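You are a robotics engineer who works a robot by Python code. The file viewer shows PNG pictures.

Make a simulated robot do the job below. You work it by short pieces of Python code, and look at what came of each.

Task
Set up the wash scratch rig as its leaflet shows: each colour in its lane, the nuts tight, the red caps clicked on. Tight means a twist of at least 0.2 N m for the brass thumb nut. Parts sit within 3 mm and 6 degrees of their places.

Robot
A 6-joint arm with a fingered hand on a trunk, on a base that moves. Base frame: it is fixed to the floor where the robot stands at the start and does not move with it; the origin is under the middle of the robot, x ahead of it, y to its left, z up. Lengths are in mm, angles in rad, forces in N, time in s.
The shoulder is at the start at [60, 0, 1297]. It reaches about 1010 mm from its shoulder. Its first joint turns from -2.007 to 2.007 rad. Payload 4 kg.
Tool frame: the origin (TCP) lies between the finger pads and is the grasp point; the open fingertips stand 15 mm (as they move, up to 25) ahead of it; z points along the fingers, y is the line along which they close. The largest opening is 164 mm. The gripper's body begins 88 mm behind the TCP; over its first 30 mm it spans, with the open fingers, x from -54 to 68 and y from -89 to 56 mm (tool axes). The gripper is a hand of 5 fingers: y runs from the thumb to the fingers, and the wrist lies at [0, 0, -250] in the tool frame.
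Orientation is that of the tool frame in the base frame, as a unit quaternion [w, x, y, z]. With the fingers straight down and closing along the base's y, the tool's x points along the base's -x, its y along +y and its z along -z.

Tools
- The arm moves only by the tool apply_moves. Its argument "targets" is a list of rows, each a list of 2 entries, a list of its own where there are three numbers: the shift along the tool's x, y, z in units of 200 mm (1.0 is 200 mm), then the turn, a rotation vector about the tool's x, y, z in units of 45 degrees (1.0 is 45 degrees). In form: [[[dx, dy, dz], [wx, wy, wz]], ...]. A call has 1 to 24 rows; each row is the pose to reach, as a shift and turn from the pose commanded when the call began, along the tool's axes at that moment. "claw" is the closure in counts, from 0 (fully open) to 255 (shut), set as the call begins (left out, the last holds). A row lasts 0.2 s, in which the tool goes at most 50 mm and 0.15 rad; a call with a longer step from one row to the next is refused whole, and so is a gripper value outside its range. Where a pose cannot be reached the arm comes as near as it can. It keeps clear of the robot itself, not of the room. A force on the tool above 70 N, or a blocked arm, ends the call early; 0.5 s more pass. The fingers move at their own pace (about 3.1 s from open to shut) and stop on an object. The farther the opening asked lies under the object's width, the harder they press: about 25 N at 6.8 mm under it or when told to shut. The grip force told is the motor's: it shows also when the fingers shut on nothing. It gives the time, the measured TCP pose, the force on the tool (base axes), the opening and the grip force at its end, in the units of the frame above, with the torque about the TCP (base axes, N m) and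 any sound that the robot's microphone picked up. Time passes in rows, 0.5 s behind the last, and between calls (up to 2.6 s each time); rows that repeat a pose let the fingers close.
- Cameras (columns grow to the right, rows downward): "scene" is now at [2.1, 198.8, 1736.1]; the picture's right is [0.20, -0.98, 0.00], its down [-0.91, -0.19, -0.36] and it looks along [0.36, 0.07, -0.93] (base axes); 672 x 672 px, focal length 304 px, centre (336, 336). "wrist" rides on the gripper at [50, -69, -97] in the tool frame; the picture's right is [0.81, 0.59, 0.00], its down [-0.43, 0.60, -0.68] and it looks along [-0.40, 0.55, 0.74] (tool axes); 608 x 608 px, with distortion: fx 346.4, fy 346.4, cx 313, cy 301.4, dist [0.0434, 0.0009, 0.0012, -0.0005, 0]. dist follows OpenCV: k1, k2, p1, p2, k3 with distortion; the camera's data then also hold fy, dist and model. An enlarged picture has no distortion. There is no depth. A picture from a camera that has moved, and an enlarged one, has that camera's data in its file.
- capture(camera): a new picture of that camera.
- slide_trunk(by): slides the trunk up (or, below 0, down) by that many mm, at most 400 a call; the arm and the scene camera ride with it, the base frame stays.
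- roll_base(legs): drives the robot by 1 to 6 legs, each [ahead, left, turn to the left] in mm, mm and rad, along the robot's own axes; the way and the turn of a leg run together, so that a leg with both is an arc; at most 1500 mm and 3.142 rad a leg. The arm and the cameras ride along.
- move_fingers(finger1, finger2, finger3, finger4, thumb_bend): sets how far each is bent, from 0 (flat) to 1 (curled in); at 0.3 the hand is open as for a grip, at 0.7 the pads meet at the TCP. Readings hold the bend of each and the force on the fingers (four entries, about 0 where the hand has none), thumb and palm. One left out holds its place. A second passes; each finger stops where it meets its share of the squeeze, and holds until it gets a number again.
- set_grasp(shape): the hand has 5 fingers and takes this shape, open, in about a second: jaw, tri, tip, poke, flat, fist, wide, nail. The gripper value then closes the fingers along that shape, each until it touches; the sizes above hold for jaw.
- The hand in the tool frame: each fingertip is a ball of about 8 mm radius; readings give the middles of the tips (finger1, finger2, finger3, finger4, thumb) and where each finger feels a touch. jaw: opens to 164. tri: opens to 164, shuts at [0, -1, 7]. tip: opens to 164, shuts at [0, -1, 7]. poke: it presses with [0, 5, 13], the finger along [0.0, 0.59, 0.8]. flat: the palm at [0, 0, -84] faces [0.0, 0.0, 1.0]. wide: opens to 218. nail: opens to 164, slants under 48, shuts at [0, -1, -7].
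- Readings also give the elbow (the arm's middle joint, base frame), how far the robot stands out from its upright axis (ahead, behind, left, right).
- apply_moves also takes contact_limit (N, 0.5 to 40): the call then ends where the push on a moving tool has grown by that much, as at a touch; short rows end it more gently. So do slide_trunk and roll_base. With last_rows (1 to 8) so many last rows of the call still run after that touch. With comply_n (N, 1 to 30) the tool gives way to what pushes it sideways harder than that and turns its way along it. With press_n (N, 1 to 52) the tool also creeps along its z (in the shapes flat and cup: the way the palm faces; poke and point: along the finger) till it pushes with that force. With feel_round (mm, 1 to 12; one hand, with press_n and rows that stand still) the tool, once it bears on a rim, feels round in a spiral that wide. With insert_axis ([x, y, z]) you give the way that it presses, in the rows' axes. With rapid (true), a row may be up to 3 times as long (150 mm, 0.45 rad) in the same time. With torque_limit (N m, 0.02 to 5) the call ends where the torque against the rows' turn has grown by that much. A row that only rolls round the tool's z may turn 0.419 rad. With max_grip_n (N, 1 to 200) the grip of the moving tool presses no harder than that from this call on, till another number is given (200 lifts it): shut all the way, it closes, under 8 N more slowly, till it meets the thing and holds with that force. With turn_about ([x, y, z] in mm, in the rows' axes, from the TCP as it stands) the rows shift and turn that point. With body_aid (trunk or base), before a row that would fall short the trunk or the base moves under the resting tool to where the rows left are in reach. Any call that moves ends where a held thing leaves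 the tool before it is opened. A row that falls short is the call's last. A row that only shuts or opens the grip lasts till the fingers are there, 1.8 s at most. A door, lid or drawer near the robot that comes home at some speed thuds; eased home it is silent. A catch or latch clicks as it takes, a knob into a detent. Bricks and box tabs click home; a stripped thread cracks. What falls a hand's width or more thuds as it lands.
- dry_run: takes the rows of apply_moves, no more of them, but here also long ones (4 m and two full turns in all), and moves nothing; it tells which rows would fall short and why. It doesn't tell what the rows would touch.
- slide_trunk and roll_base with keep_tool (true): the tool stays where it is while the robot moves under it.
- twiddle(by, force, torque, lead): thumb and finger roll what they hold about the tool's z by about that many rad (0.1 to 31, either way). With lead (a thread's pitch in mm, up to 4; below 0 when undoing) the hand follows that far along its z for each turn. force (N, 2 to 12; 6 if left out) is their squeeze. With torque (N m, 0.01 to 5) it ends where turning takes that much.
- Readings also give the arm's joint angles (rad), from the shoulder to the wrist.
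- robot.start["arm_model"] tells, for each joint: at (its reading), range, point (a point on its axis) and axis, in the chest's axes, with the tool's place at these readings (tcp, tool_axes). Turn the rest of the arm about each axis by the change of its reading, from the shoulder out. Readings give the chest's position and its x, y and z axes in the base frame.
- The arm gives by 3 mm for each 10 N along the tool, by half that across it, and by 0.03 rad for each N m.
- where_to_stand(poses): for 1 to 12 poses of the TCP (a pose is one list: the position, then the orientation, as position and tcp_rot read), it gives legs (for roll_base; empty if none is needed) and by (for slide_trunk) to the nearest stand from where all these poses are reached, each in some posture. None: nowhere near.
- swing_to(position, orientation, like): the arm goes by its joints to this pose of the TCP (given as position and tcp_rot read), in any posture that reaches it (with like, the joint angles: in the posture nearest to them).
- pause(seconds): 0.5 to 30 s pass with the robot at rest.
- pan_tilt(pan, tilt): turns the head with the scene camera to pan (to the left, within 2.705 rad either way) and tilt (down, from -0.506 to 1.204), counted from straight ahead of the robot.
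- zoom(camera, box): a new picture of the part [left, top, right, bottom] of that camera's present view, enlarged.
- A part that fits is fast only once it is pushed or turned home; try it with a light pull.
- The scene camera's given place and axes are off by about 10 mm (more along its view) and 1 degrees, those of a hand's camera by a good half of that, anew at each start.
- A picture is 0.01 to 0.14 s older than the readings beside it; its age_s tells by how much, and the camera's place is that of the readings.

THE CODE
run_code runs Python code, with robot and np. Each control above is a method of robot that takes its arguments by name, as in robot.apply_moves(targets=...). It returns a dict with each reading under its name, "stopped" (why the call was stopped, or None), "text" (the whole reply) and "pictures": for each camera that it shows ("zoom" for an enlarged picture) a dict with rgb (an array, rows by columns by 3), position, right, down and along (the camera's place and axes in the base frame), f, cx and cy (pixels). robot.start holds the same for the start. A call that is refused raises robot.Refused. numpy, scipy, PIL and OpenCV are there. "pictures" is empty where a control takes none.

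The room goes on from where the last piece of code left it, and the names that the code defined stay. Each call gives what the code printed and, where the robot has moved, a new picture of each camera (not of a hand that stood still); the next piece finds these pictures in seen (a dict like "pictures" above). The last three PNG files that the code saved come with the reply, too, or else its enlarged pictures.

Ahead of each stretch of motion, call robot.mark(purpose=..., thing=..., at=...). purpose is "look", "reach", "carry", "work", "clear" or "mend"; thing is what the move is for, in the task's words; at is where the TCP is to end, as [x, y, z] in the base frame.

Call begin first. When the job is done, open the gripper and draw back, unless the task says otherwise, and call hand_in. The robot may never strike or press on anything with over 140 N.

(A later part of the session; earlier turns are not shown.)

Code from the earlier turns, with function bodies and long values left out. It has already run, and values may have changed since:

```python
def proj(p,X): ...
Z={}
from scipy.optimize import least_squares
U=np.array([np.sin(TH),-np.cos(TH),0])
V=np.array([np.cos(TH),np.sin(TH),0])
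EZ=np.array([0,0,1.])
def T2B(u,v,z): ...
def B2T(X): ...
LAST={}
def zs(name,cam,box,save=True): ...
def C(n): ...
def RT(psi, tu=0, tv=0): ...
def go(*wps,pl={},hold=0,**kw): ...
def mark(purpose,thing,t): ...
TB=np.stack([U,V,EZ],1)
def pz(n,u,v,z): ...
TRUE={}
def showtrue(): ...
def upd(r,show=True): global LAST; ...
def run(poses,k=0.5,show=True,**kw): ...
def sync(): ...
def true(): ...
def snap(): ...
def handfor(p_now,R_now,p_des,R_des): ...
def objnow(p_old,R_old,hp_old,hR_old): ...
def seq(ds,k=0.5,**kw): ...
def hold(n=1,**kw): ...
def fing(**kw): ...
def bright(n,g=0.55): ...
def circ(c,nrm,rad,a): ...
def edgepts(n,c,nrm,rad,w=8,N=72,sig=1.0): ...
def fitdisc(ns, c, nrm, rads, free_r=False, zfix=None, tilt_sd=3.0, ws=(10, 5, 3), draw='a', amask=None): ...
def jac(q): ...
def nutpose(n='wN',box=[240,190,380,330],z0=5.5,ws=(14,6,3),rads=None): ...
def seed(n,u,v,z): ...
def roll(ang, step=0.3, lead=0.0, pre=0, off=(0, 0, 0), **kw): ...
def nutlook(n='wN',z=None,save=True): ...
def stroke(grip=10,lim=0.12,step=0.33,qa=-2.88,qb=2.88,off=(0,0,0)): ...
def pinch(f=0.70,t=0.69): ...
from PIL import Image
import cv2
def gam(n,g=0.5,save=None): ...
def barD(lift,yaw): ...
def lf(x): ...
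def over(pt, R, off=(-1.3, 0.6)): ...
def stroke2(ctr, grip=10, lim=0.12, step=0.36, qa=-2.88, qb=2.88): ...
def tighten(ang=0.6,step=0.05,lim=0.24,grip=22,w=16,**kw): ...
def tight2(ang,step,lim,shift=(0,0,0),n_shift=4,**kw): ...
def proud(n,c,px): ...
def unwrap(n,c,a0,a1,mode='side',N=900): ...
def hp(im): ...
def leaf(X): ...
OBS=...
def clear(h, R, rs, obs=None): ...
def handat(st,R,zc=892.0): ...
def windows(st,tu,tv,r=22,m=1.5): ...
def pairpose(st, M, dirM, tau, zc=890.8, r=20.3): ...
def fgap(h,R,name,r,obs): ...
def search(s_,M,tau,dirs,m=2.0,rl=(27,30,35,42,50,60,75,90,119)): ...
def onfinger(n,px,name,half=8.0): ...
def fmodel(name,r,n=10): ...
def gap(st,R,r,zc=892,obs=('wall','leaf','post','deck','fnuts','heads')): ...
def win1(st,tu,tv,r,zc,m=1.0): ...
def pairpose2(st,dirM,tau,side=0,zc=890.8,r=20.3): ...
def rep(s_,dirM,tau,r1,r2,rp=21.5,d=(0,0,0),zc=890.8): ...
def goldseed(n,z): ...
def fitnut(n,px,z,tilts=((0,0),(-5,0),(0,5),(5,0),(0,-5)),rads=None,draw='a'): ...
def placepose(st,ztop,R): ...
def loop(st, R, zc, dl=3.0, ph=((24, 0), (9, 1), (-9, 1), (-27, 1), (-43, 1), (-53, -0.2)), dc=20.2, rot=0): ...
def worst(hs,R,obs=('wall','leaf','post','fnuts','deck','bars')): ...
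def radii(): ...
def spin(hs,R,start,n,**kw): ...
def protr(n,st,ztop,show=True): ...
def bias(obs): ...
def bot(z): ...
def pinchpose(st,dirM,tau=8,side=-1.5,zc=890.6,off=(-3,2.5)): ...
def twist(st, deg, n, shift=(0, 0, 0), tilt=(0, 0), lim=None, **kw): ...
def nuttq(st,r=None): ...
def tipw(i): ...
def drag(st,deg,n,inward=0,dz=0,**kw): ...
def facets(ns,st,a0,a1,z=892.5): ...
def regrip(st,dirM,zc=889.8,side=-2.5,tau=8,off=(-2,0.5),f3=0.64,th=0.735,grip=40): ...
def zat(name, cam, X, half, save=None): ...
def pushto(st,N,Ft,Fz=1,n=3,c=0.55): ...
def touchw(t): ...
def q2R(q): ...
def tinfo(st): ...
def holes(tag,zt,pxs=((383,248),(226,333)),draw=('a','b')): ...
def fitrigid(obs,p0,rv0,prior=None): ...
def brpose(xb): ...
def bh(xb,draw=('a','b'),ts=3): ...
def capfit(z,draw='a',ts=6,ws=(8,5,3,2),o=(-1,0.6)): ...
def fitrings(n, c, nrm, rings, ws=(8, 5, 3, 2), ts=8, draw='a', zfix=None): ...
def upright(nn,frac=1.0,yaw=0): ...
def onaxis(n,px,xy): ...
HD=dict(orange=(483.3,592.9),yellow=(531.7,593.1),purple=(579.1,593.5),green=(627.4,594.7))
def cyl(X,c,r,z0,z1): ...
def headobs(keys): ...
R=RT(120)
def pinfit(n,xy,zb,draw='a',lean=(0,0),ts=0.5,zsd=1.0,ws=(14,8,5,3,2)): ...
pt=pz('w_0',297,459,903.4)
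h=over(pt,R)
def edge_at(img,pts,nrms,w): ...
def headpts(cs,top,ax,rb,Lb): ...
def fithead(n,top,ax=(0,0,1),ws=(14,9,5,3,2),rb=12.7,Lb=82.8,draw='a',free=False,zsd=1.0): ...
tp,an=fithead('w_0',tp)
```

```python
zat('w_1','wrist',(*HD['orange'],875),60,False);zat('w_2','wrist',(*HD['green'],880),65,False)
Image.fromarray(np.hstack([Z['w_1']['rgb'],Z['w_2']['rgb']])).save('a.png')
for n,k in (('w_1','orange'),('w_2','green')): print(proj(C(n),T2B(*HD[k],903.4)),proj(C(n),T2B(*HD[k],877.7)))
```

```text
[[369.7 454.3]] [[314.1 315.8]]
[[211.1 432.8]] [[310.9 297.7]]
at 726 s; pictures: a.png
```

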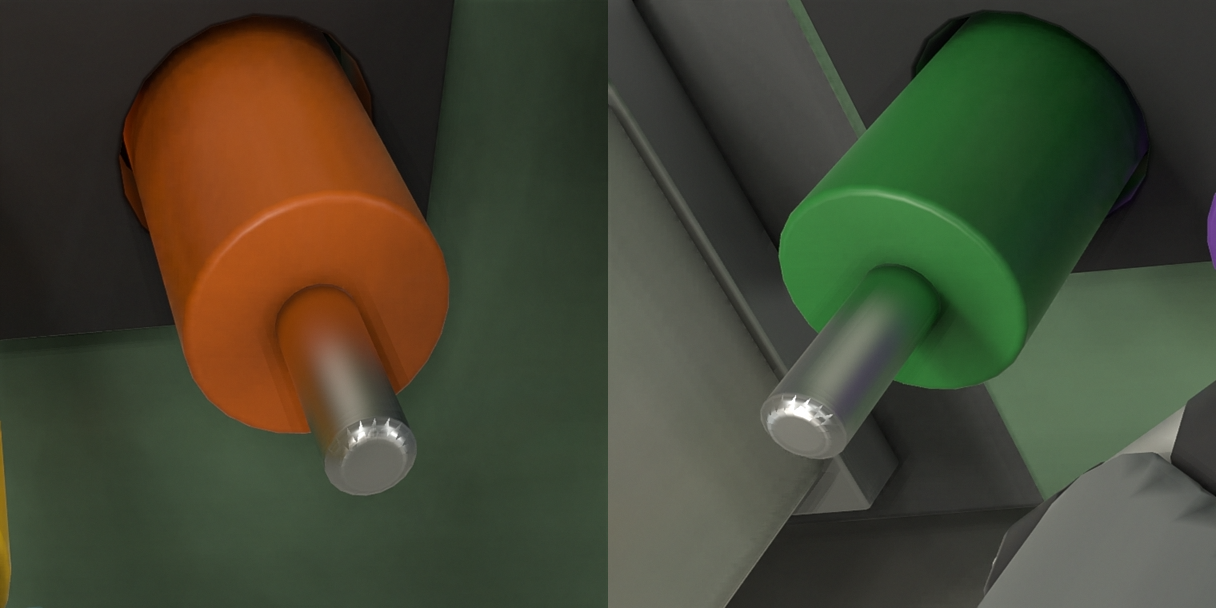

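```python
ob=[('w_1','orange',0,(371,464)),('w_1','orange',1,(316,313)),('w_2','green',0,(192,432)),('w_2','green',1,(294,289))]
f_=lambda x:np.r_[np.concatenate([proj(C(n),T2B(*(np.array([*HD[k],x[3+j]])+x[:3])))[0]-px for n,k,j,px in ob]),x[:3]/0.8*2]
so=least_squares(f_,[0,0,0,903.4,877.7]);print(so.x,so.fun)
bz=so.x
for n,k in (('w_1','orange'),('w_2','green')):
    t_=np.array([*HD[k],bz[3]])+bz[:3]
    cs=C(n);img=cv2.GaussianBlur(Z[n]['rgb'].astype('f4'),(0,0),1.0)
    X_,N_=headpts(cs,T2B(*t_),EZ,12.7,62);p_=proj(cs,X_);n_=proj(cs,X_+N_)-p_;sc=np.linalg.norm(n_,axis=1);n_/=sc[:,None]
    e_,g_=edge_at(img,p_,n_,12);dd=((e_-p_)*n_).sum(1)/sc
    print(k,'body r',12.7+(np.median(dd[0:32:2])+np.median(dd[1:32:2]))/2,'pin',np.round(dd[-12:],2))
```

```text
[  0.4  -1.2  -0.  905.8 879. ] [ 1.3 -6.9 -2.6 -2.  -1.7  5.3  3.5  5.7  1.1 -3.1 -0. ]
orange body r 12.899683402256052 pin [ 0.2  0.3  0.5  0.6  0.6  0.6  0.6  0.5  0.3  0.2 -0.9 -0.9]
green body r 12.99961174939765 pin [-0.8 -0.7 -0.6 -0.5 -0.5 -0.5 -0.5 -0.7 -0.6 -0.6 -0.4 -0.3]
at 726 s; pictures: none, as the robot has not moved
```

```python
for rb,Lb in ((12.95,84.2),(13.0,85)):
    tp=pz('w_0',262,517,true()[2]+2);tp2,an=fithead('w_0',tp,(0.017,0,1),rb=rb,Lb=Lb,ws=(9,5,3,2),zsd=2)
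tp=pz('w_0',262,517,true()[2]+2);fithead('w_0',tp,(0.017,0.01,1),rb=12.95,Lb=84.2,free=True,draw='b',zsd=0.02,ws=(9,5,3,2))
```

```text
head top [529.4 591.6 945.5] lean [1.2, 1.1] foot [527.7 590.  861.4] r,L [12.95, 84.2] inl 0.98 top in tool [-0.6, 0.4, -2.4]
  head top [529.5 591.7 945.4] lean [1.2, 0.8] foot [527.7 590.5 860.4] r,L [13.0, 85.0] inl 0.98 top in tool [-0.7, 0.6, -2.3]
  head top [529.5 592.  945.1] lean [1.2, 1.1] foot [527.7 590.4 860.7] r,L [13.0, 84.42] inl 0.97 top in tool [-0.8, 0.8, -2.0]
at 726 s; pictures: a.png, b.png
```

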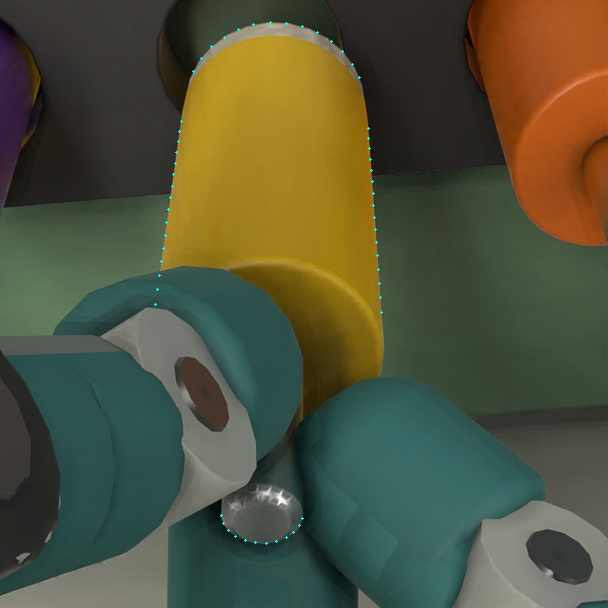

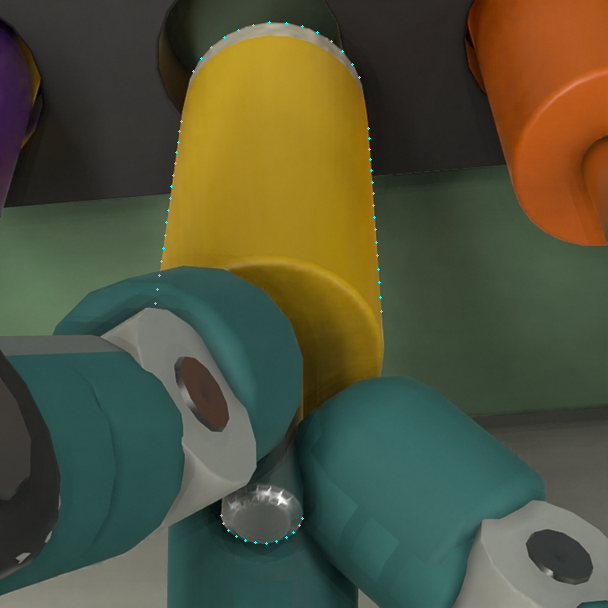

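```python
RB,LB=13.0,84.5
HOLE={i:np.array([254.5,451.3,914.3])+(i-2.5)*69.8*np.array([1,0.007,0]) for i in (1,2,3,4)}
def psinow():
    Rt=TB.T@TRUE['R'];return np.degrees(np.arctan2(Rt[1,1],Rt[0,1]))
def headin(tp,an): return TRUE['R'].T@(T2B(*tp)-TRUE['p']),TRUE['R'].T@T2B(*an)
def headnow(hi): return true()+B2T(TRUE['R']@hi[0]),B2T(TRUE['R']@hi[1])
def tohole(i,tp,an,psi=90,gap=12):
    sync();D=upright(an,1.0,psi-psinow());return handfor(tp-LB*an,np.eye(3),HOLE[i]+[0,0,gap],D)
def lookhead(hi,i,draw=('a','b')):
    tp,an=headnow(hi);zs('w_0','wrist',[230,140,400,310+10],False) if False else zs('w_0','wrist',[220,145,400,325],False)
    tp,an=fithead('w_0',tp,an,rb=RB,Lb=LB,ws=(7,5,3,2),zsd=0.5,draw=draw[0])
    zat('w_1','wrist',HOLE[i],45,False)
    hc,_,_=fitrings('w_1',HOLE[i],(0,0,1),[(13.7,0,0.01,True)],ws=(16,10,6,3,2),ts=0.05,zfix=(914.3,0.05),draw=draw[1])
    return tp,an,hc
tp,an=fithead('w_0',pz('w_0',262,517,true()[2]+2),(0.017,0.01,1),rb=RB,Lb=LB,ws=(9,5,3,2),zsd=0.5,draw=None);hi=headin(tp,an)
h,R=tohole(1,tp,an);print(h);p=true()
go((p[0],p[1],1035),(430,470,1038),(h[0],h[1],1035,R),(*h,R),pl=dict(vend=7,blend=45,acc=12));print(LAST['fingertips'])
tp,an,hc=lookhead(hi,1)
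```

```text
head top [529.5 592.  945.2] lean [1.2, 1.1] foot [527.7 590.4 860.7] r,L [13.0, 84.5] inl 0.97 top in tool [-0.8, 0.7, -2.1]
[ 149.1  449.9 1008.7]
t=730.8 [ 146.8  449.5 1008.4] psi 89.99 tilt [1.67, 0.57] F [ 0.5 -0.3 -0.4] Tq [-0.0, 0.02, -0.03] w 2.0 g 10.1 ff [0.0, 5.3, 7.6, 0.0, 10.0, 0.0]
   | touch: [-, [2.1, 4.4, 6.7], [-2.7, 4.1, 6.3], -, [0.1, -2.6, 7.8]]
   err [-2.2 -0.3 -0.3] [-0.02, -0.12, -0.02]
[[89.0, -29.2, 4.6], [5.6, 7.6, 7.4], [-6.0, 8.3, 6.9], [-89.5, -29.9, 4.9], [-0.1, -8.2, 6.0]]
  head top [ 147.6  450.7 1010.5] lean [-0.3, 0.9] foot [148.1 449.3 926. ] r,L [13.0, 84.5] inl 0.97 top in tool [-0.9, 1.1, -2.1]
  rings [149.  450.9 914.3] lean [-0.0, -0.0] depths [0.0] inl 0.91
at 731 s; pictures: scene, wrist, a.png, b.png
```

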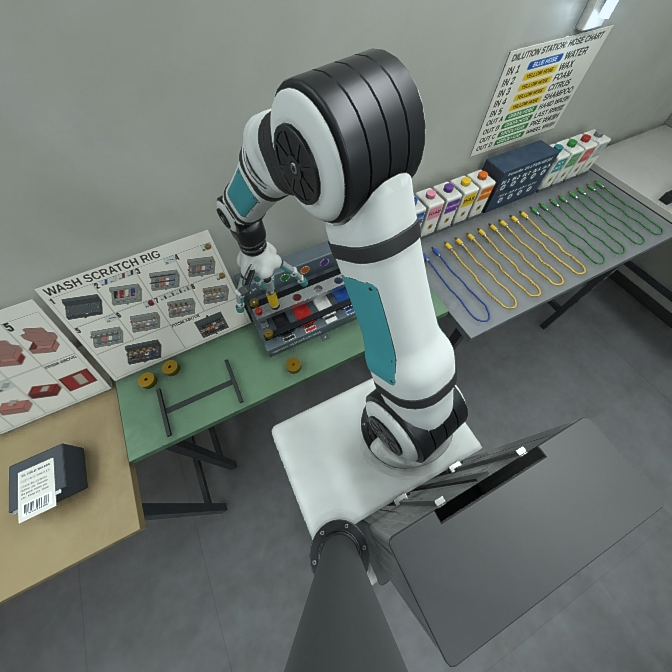

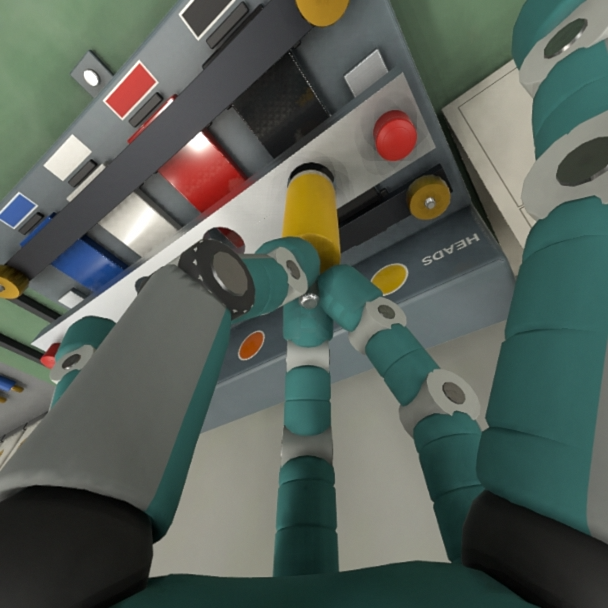

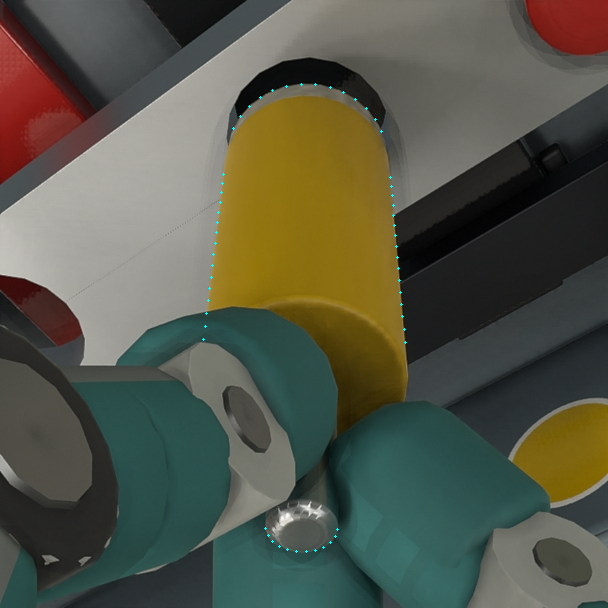

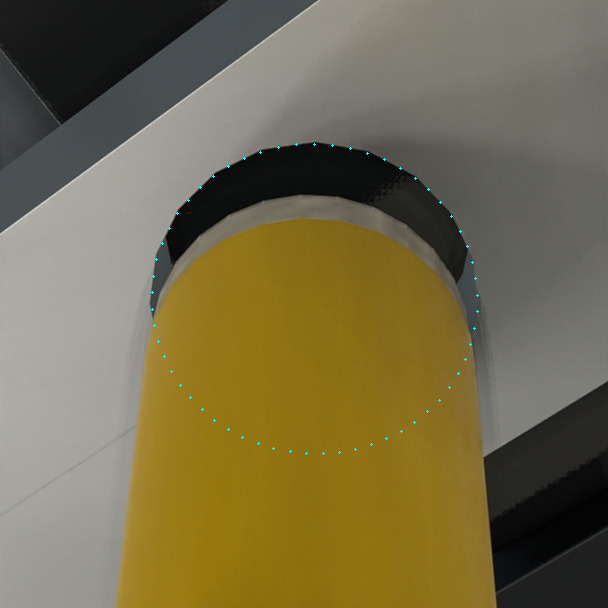

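```python
def enter(tp,an,hc,depth=9,lim=2.0):
    sync();D=upright(an,0.7);ft=tp-LB*an
    h,R=handfor(ft,np.eye(3),[hc[0],hc[1],hc[2]+5],D)
    return go((*h,R),(h[0],h[1],h[2]-5-depth,R),pl=dict(vmax=5,blend=2,acc=8),contact_limit=lim,k=0)
r=enter(tp,an,hc);print(LAST['fingertips'])
hi=headin(*headnow(hi));zs('w_0','wrist',[220,145,400,325],False);tp,an=fithead('w_0',*headnow(hi),rb=RB,Lb=LB,ws=(7,5,3,2),zsd=0.5)
```

```text
t=732.4 [149.9 450.5 992.3] psi 89.98 tilt [1.45, 1.09] F [ 0.1  0.5 -0.9] Tq [-0.02, 0.01, 0.01] w 1.6 g 7.6 ff [0.0, 4.2, 6.0, 0.1, 7.3, 0.1]
   | touch: [-, [2.3, 4.5, 6.8], [-2.6, 4.1, 6.9], -, [-0.1, -3.1, 7.1]]
   | stopped in row 5: the force on the tool changed by as much as was asked; the commanded pose now lies on the row's line, as far along as the tool got
[[89.0, -29.2, 4.6], [5.6, 7.6, 7.4], [-5.3, 8.7, 7.7], [-89.5, -29.9, 4.9], [-1.0, -9.4, 6.8]]
  head top [150.6 450.9 994.6] lean [0.6, -0.9] foot [149.7 452.3 910.1] r,L [13.0, 84.5] inl 0.87 top in tool [-0.8, 0.5, -2.2]
at 732 s; pictures: scene, wrist, a.png
```

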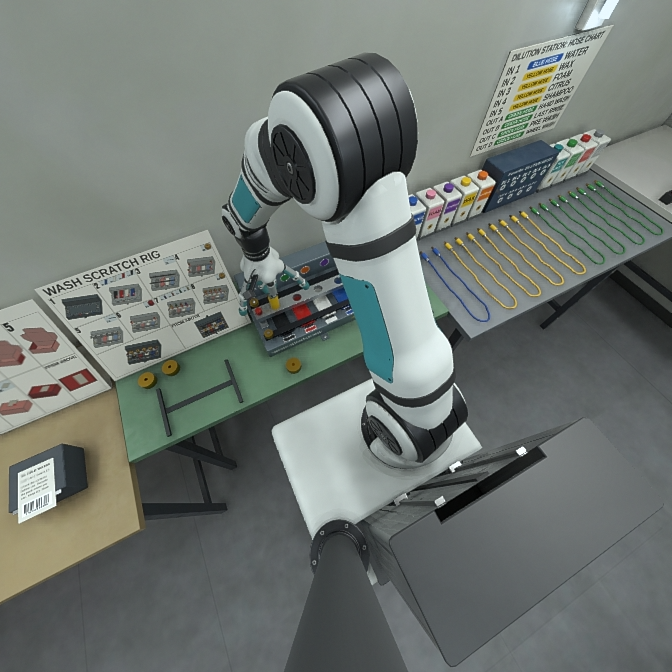

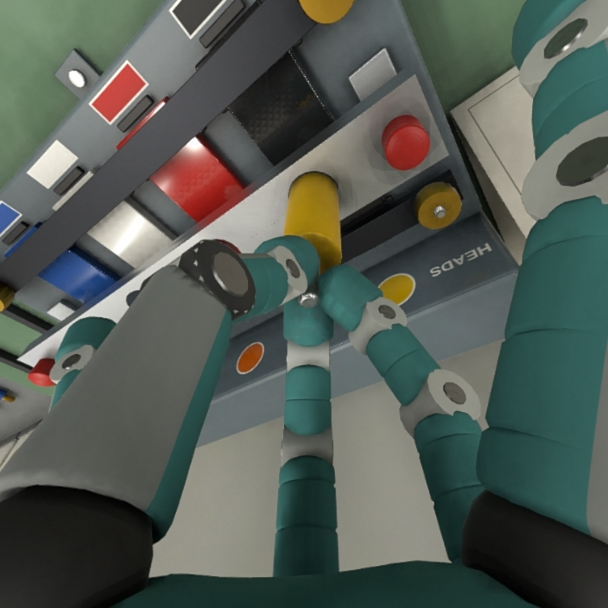

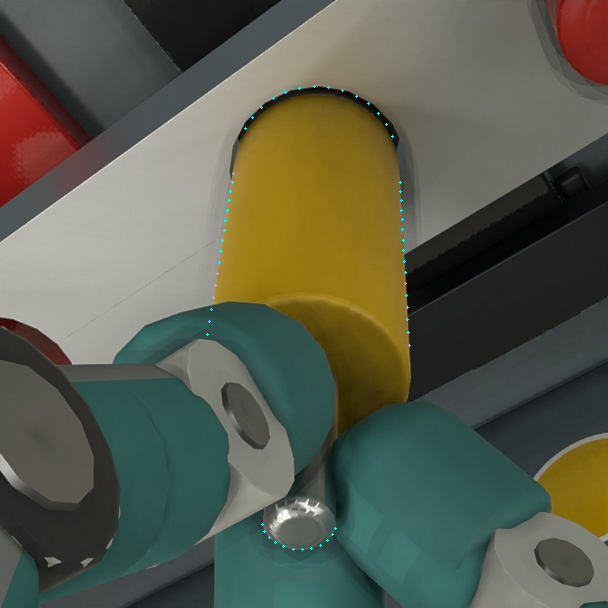

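```python
sync();seq([(-0.6,-0.8,0.3),(-0.6,-0.8,-3),(-0.6,-0.8,-8)]+[(-0.6,-0.7,-z) for z in (13,18,23,28,33,36.5,39,41)],k=0,contact_limit=3);print(LAST['fingertips'])
zs('w_0','wrist',[220,145,400,325],'w_0');zs('sA','scene',[240,275,300,335])
```

```text
t=735.4 [149.2 450.2 955.2] psi 89.95 tilt [1.57, 1.19] F [-0.4  1.1  0.4] Tq [-0.01, -0.01, 0.02] w 1.9 g 8.4 ff [0.0, 4.1, 4.4, 0.0, 5.4, 0.0]
   | touch: [-, [2.1, 3.0, 5.7], [-2.2, 5.2, 6.2], -, [0.2, -3.5, 4.8]]
   | stopped in row 11: the force on the tool changed by as much as was asked; the commanded pose now lies on the row's line, as far along as the tool got
[[89.0, -29.2, 4.6], [4.6, 7.0, 6.3], [-5.5, 6.1, 5.9], [-89.5, -29.9, 4.9], [-0.7, -6.1, 4.9]]
at 735 s; pictures: scene, wrist, w_0.png, sA.png
```

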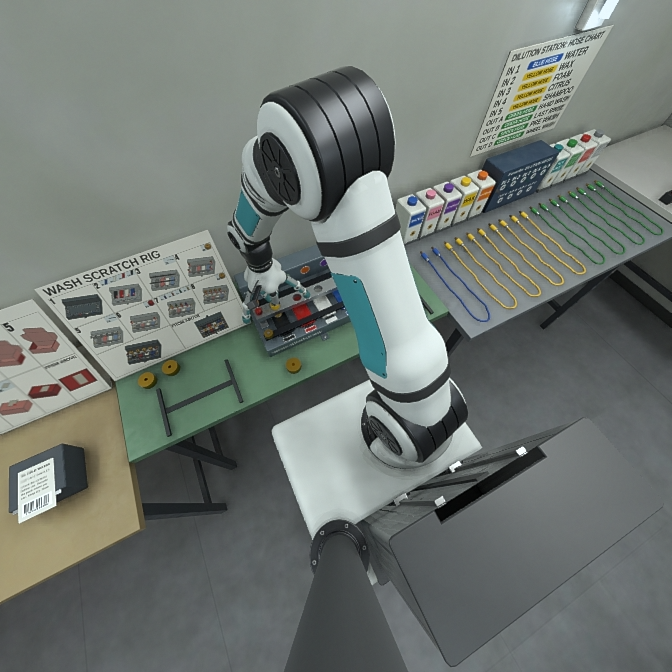

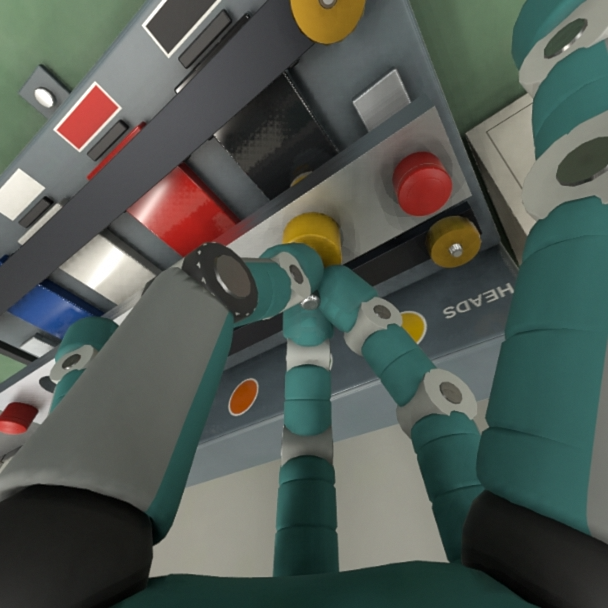

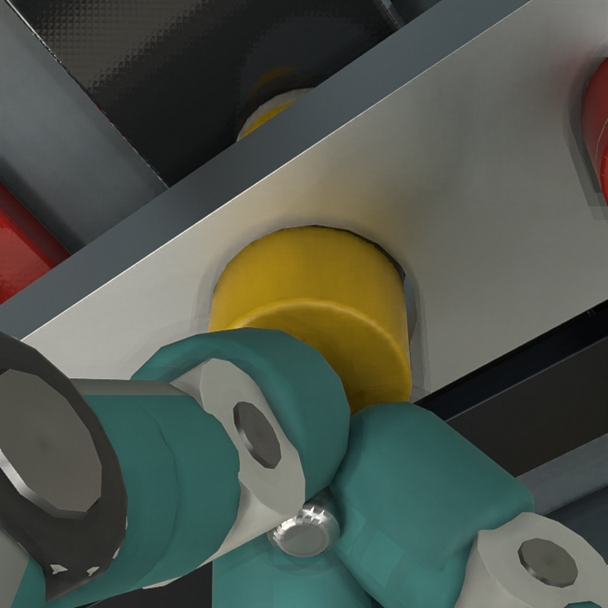

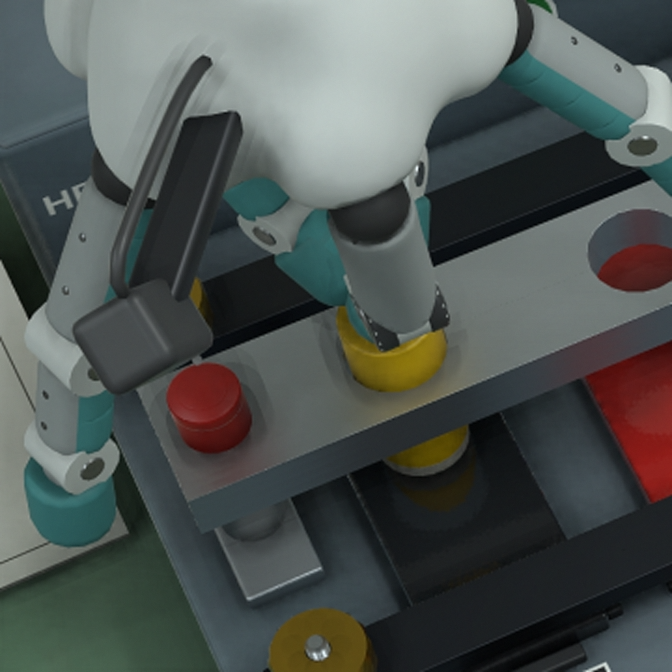

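```python
def tohead(k,psi,others):
    OBS['oh']=headobs(others) if others else (lambda X:np.full(len(X),99.))
    print(clear((*HD[k],903),RT(psi),dict(f1=119,f2=21,f3=21,f4=119,th=21),['oh','wall','carton']),clear((*HD[k],903),RT(psi),dict(f1=94,f2=10,f3=10,f4=94,th=10),['oh','wall','carton']))
    sync();p=true();mark('clear','head in the bridge',(p[0],p[1],990));hold(1,w=25);sync();p=true();R=RT(psi);h=over((*HD[k],903),R)
    mark('reach',k+' head',h)
    go((p[0],p[1],p[2]+42),(h[0]-25,h[1]-25,1000,R),(h[0],h[1],975),(h[0],h[1],934,R),pl=dict(vend=7,blend=28))
    zat('w_0','wrist',(*HD[k],890),60,False)
    cc,nn=fitdisc('w_0',T2B(*HD[k],904.8),EZ,[3.9],zfix=(904.8,0.05),tilt_sd=0.05,ws=(20,12,6,3),draw='a')
    return B2T(cc),R
pt,R=tohead('green',72,['orange','purple'])
```

```text
{'oh': (14.4, 'f1'), 'wall': (63.1, 'f1'), 'carton': (18.7, 'f4')} {'oh': (26.9, 'f1'), 'wall': (94.5, 'f1'), 'carton': (16.6, 'f4')}
t=736.8 [149.2 450.  955.1] psi 89.95 tilt [1.57, 1.17] F [0.6 0.1 0.2] Tq [-0.0, -0.01, 0.03] w 24.1 g 0.1 ff [0.1, 0.0, 0.0, 0.1, 0.1, 0.0]
   err [-0.  -0.2 -0.1] [-0.02, 0.0, 0.0]
t=741.6 [627.4 595.  933.2] psi 71.95 tilt [0.12, 0.07] F [ 0.9 -1.   0.4] Tq [0.02, -0.04, 0.03] w 24.1 g 0.0 ff [0.1, 0.0, 0.0, 0.0, 0.0, 0.0]
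   err [ 1.4  0.4 -0.8] [0.07, -0.12, -0.05]
  disc [627.9 594.2 904.8] lean [-0.0, -0.0] r [3.9] inl 0.67
at 742 s; pictures: scene, wrist, a.png
```

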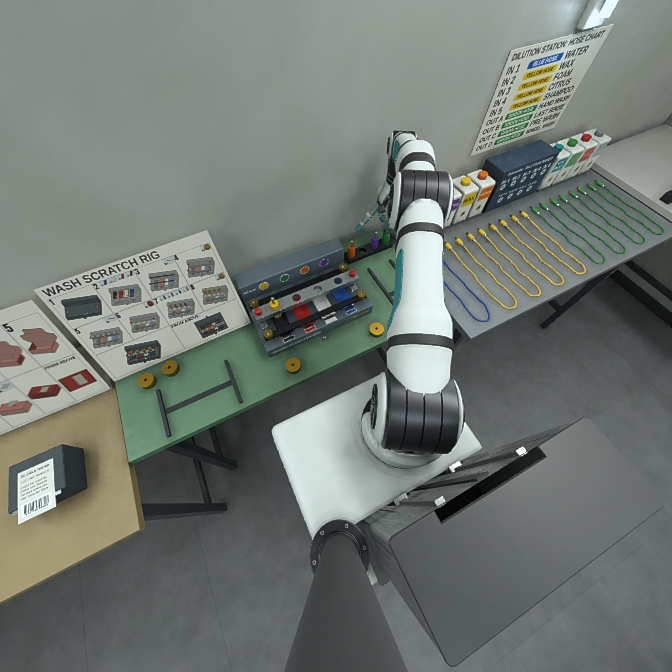

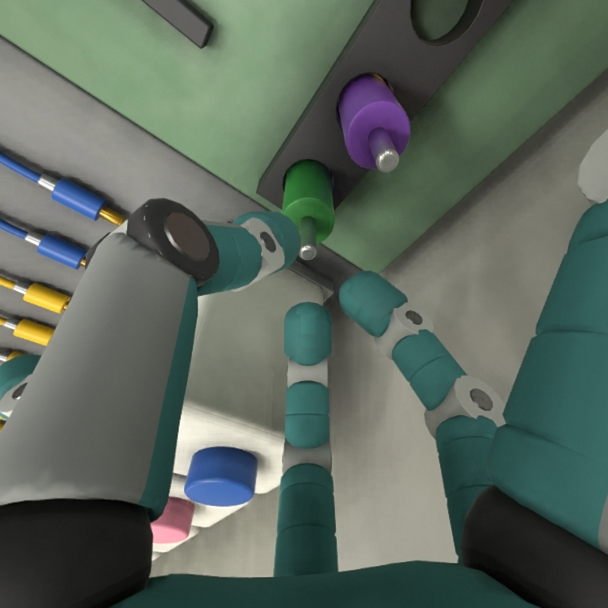

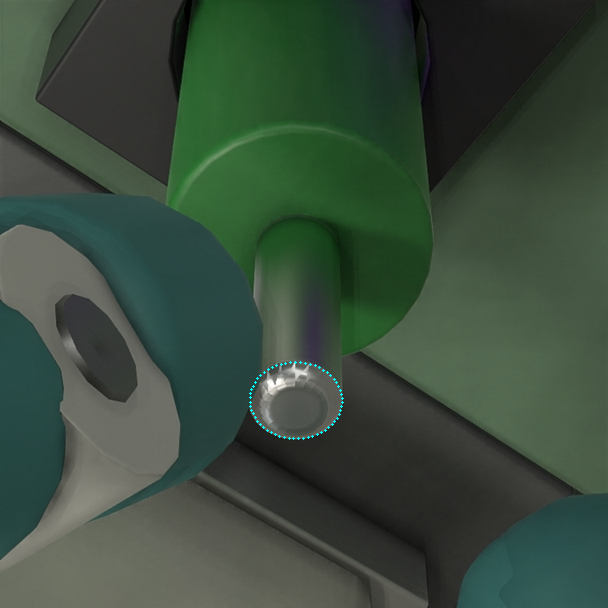

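```python
def pickhead(k,pt,R,i):
    h=over(pt,R);sync()
    go((h[0],h[1],915,R),(h[0],h[1],903,R),pl=dict(vmax=14,vend=4),contact_limit=3,k=0)
    if LAST['stopped']: return None
    sync();hold(1,w=2,max_grip_n=10);sync();zg=true()[2]
    if max(LAST['finger forces'])<2: print('no grip');return None
    mark('carry',k+' head',HOLE[i]+[0,0,40])
    seq([(0,0,3),(0,0,9),(0,0,17),(0,0,28),(0,0,40)],k=0);print(LAST['fingertips'])
    zs('w_0','wrist',[220,145,400,325],False)
    t0=true()+B2T(TRUE['R']@np.array([-0.8,0.7,zg-905.8]))
    return fithead('w_0',t0,(0,0,1),rb=RB,Lb=LB,ws=(16,10,6,3,2),zsd=1.0)
res=pickhead('green',pt,R,2)
```

```text
t=743.3 [624.7 592.8 902.9] psi 72.04 tilt [0.05, 0.06] F [ 0.1 -0.1  0.4] Tq [0.0, 0.03, -0.01] w 24.1 g 0.1 ff [0.0, 0.0, 0.0, 0.1, 0.0, 0.1]
   err [-1.8 -1.2 -0.1] [0.06, -0.05, 0.04]
t=745.0 [625.1 593.  902.4] psi 72.04 tilt [0.06, 0.05] F [ 0.4 -0.2  0.5] Tq [-0.02, -0.0, -0.02] w 4.7 g 9.7 ff [0.0, 4.9, 6.4, 0.1, 8.3, 0.0]
   | touch: [-, [0.6, 3.2, 7.0], [-4.0, 4.4, 6.5], -, [-0.6, -2.5, 6.3]]
   err [ 0.4  0.2 -0.5] [-0.0, -0.0, 0.0]
t=746.6 [626.1 593.7 943.3] psi 71.98 tilt [-0.44, -0.18] F [ 0.1 -0.9 -1. ] Tq [-0.01, 0.03, -0.01] w 4.5 g 10.0 ff [0.1, 5.0, 6.2, 0.0, 7.8, 0.0]
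   | touch: [-, [0.5, 2.9, 6.5], [-4.3, 4.0, 6.3], -, [-1.0, -3.1, 6.0]]
   err [0.9 0.7 0.9] [-0.24, 0.49, -0.07]
[[93.6, -29.8, 4.7], [4.7, 7.6, 6.4], [-7.5, 9.1, 6.4], [-88.4, -29.1, 5.4], [0.2, -8.2, 6.1]]
  head top [628.8 593.1 946.3] lean [2.6, -1.6] foot [625.  595.5 861.9] r,L [13.0, 84.5] inl 0.93 top in tool [-2.8, 0.3, -3.0]
at 747 s; pictures: scene, wrist, a.png
```

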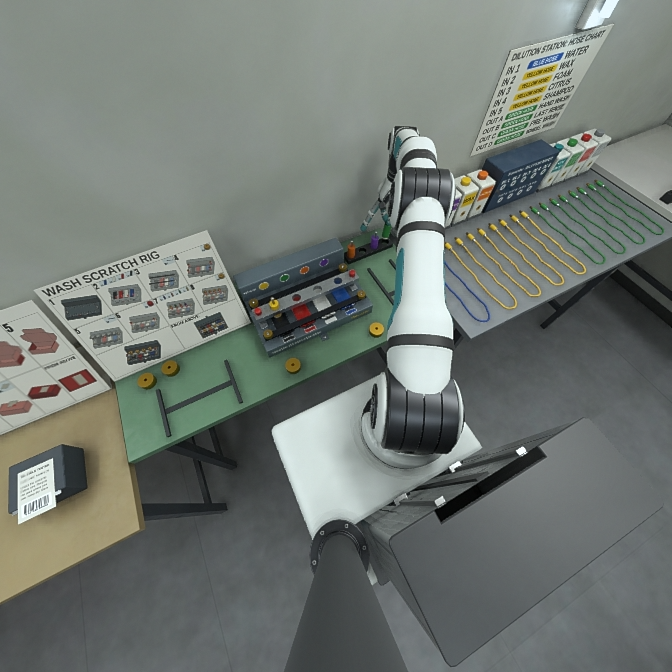

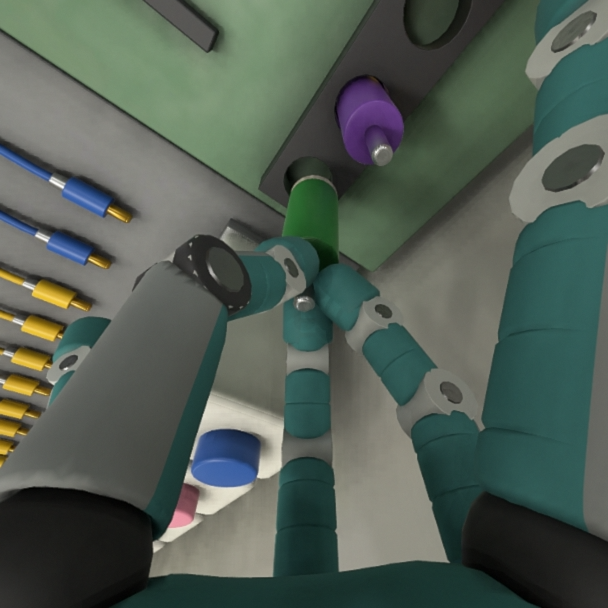

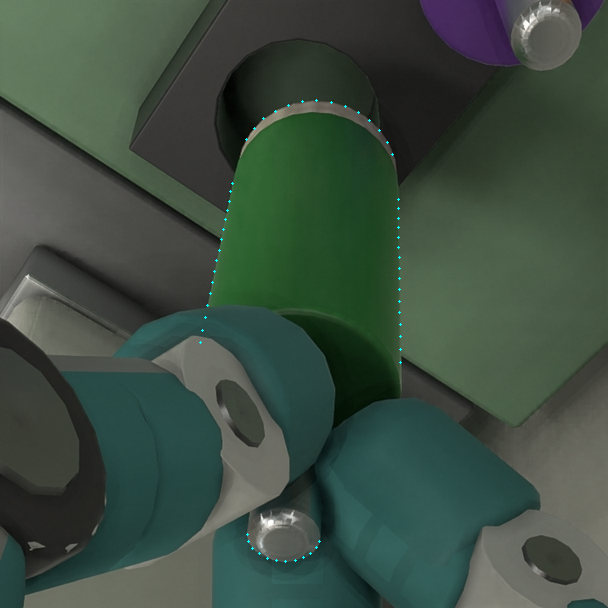

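```python
def carryhead(i,tp,an):
    hi=headin(tp,an);h,R=tohole(i,tp,an);p=true()
    go((p[0],p[1],1032),(max(h[0]+60,430),478,1038),(h[0],h[1],1035,R),(*h,R),pl=dict(vend=7,blend=45,acc=12));print(LAST['fingertips'])
    tp,an,hc=lookhead(hi,i);return headin(tp,an),tp,an,hc
hi,tp,an,hc=carryhead(2,*res)
```

```text
t=751.1 [ 217.6  449.1 1003.3] psi 90.16 tilt [2.59, -1.02] F [ 0.1 -0.2 -0.6] Tq [-0.03, -0.01, 0.01] w 4.6 g 10.3 ff [0.1, 4.6, 6.9, 0.0, 7.5, 0.0]
   | touch: [-, [-0.2, 4.6, 6.8], [-4.2, 4.3, 6.7], -, [-1.9, -2.4, 6.3]]
   err [ 0.6 -1.6 -4.3] [-0.02, 0.01, 0.19]
[[93.6, -29.8, 4.7], [4.7, 7.6, 6.4], [-7.5, 9.1, 6.4], [-88.4, -29.1, 5.4], [0.2, -8.2, 6.1]]
  head top [ 220.5  449.5 1006.7] lean [0.9, -0.6] foot [219.1 450.3 922.2] r,L [13.0, 84.5] inl 0.97 top in tool [-3.1, 0.3, -3.3]
  rings [220.2 452.1 914.3] lean [0.0, 0.0] depths [-0.0] inl 0.85
at 751 s; pictures: scene, wrist, a.png, b.png
```

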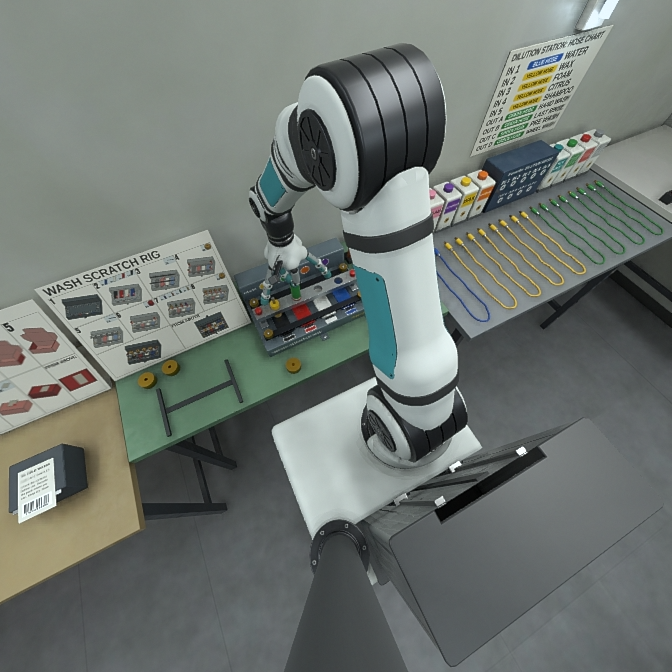

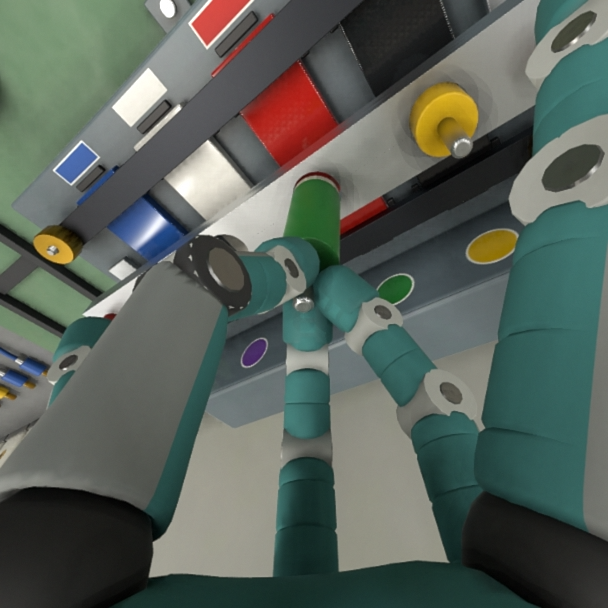

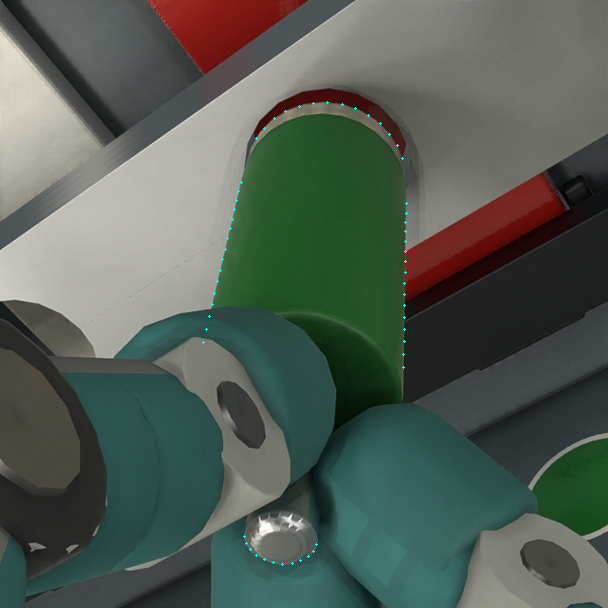

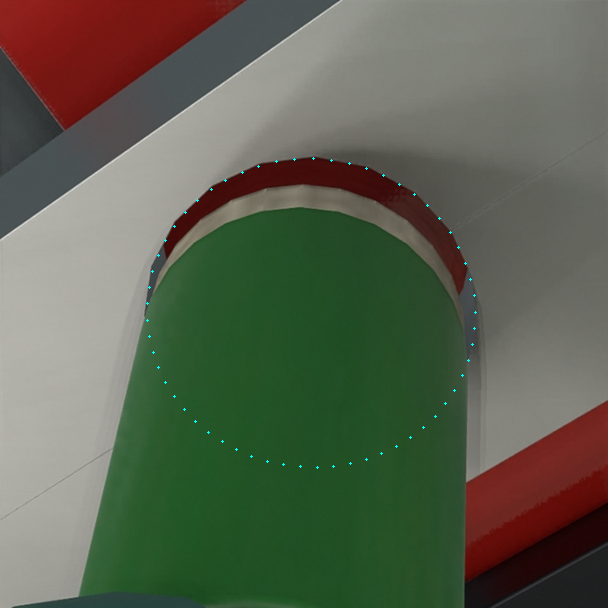

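```python
def slidein(i,tp,an,hc,lim=3):
    tg=0.6*hc+0.4*HOLE[i]-np.array([0.15,0.2,0]);sync();D=upright(an,0.7);ft=tp-LB*an
    h,R=handfor(ft,np.eye(3),[tg[0],tg[1],914.3+3.5],D)
    r=go((*h,R),(h[0],h[1],h[2]-49,R),pl=dict(vmax=5,blend=2,acc=8,vend=1.5),contact_limit=lim,k=0)
    print('foot now at',true()[2]-(h[2]-917.8));zs('w_0','wrist',[220,145,400,325],'w_0')
slidein(2,tp,an,hc)
```

```text
t=752.6 [216.2 450.3 989.9] psi 90.13 tilt [3.56, -1.57] F [-0.4  0.4 -0.1] Tq [-0.05, 0.01, -0.01] w 5.1 g 9.8 ff [0.1, 5.0, 7.4, 0.0, 8.2, 0.1]
   | touch: [-, [-0.7, 3.4, 6.1], [-3.8, 4.9, 5.8], -, [-3.2, -4.0, 5.8]]
   | stopped in row 5: the force on the tool changed by as much as was asked; the commanded pose now lies on the row's line, as far along as the tool got
foot now at 908.8373551190276
at 753 s; pictures: scene, wrist, w_0.png
```

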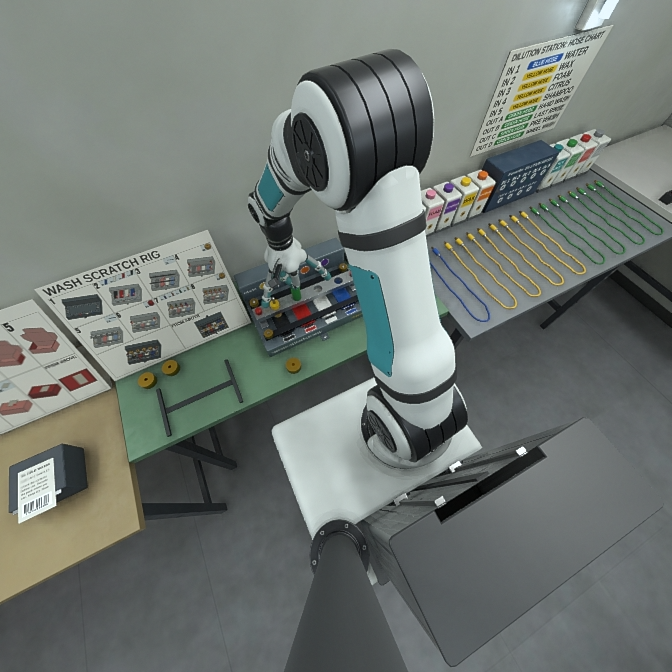

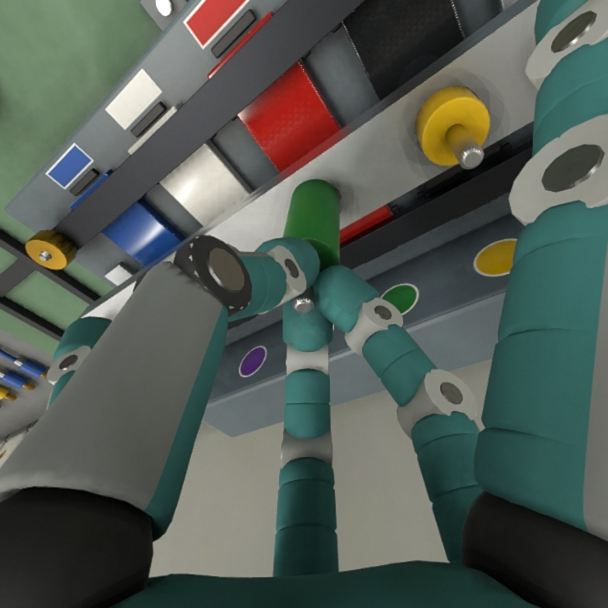

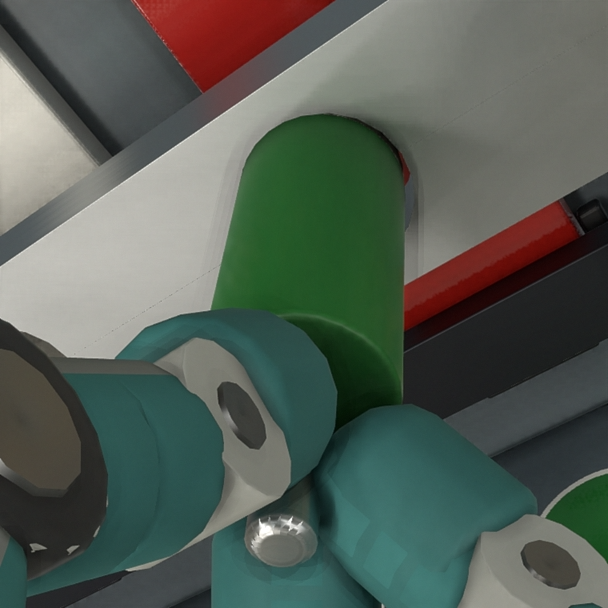

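```python
def finish(d,left,lim=3):
    sync();zz=[-0.3,3,8]+list(np.arange(13,left-5,5))+[left-3,left-1,left+1,left+3]
    r=seq([(d[0],d[1],-z) for z in zz],k=0,contact_limit=lim);print(LAST['fingertips']);zs('w_0','wrist',[220,145,400,325],'w_0')
finish((-0.5,0.9),37.3)
```

```text
t=753.7 [215.8 451.4 990.2] psi 90.09 tilt [3.52, -1.54] F [-0.1 -0.6  0.4] Tq [-0.02, 0.01, 0.01] w 5.2 g 10.5 ff [0.0, 4.7, 6.8, 0.0, 7.6, 0.1]
   | touch: [-, [0.3, 4.2, 5.8], [-4.1, 4.6, 6.5], -, [-1.6, -2.9, 6.1]]
   | stopped in row 3: the force on the tool changed by as much as was asked; the commanded pose now lies on the row's line, as far along as the tool got
[[93.6, -29.8, 4.7], [4.7, 7.6, 6.4], [-7.5, 9.1, 6.4], [-88.4, -29.1, 5.4], [0.0, -8.1, 5.5]]
at 754 s; pictures: scene, wrist, w_0.png
```

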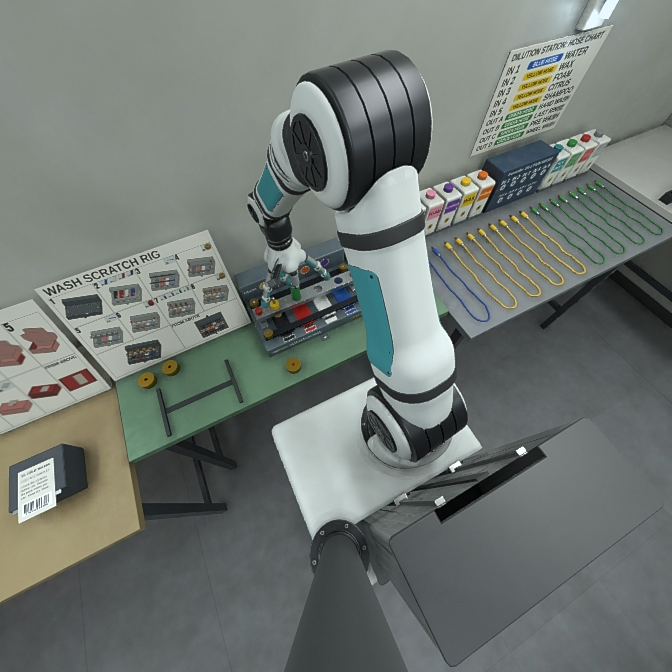

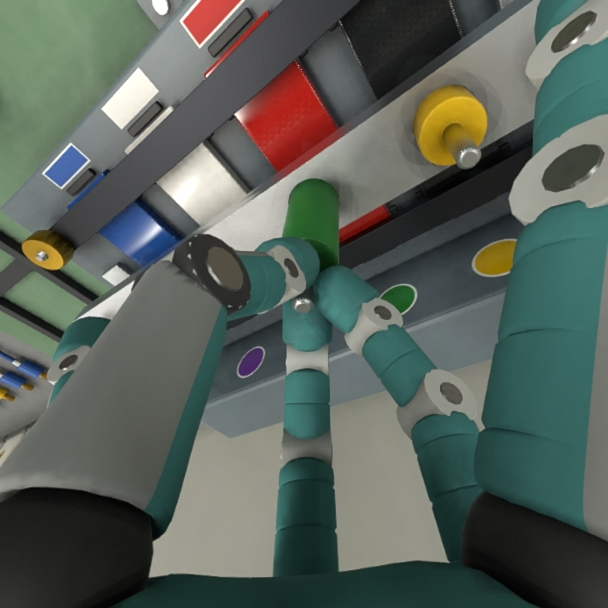

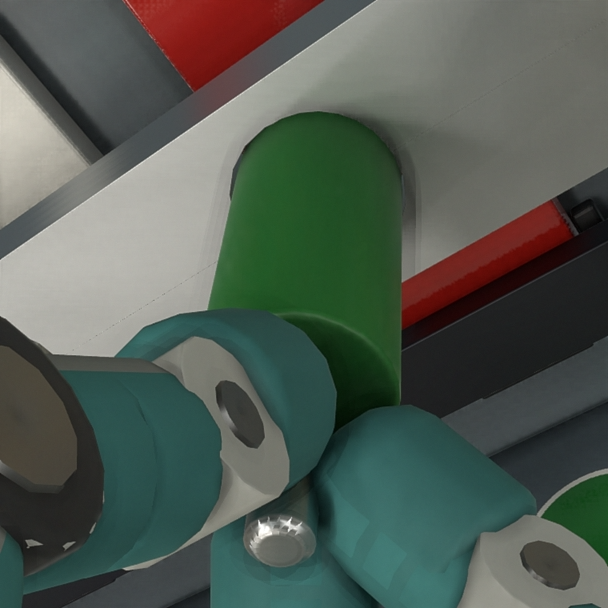

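```python
def finish(d,left,lim=3):
    sync();zz=[-0.8,2,7]+list(np.arange(12,left-5,5))+[left-3,left-1,left+1,left+3]
    r=seq([(d[0],d[1],-z) for z in zz],k=0,contact_limit=lim);print(LAST['fingertips']);zs('w_0','wrist',[220,145,400,325],'w_0')
finish((0.75,0.75),37.6)
```

```text
t=756.9 [218.  454.4 953.1] psi 90.13 tilt [3.56, -1.64] F [-0.4 -0.6  0.2] Tq [-0.01, 0.0, 0.02] w 4.1 g 9.5 ff [0.0, 3.3, 4.1, 0.1, 6.7, 0.1]
   | touch: [-, [0.7, 0.8, 5.5], [-4.1, 3.6, 5.8], -, [-1.0, -4.4, 5.0]]
   | stopped in row 12: the force on the tool changed by as much as was asked; the commanded pose now lies on the row's line, as far along as the tool got
[[93.6, -29.8, 4.7], [3.0, 4.8, 4.9], [-4.6, 6.1, 4.9], [-88.4, -29.1, 5.4], [0.6, -6.4, 4.8]]
at 757 s; pictures: scene, wrist, w_0.png
```

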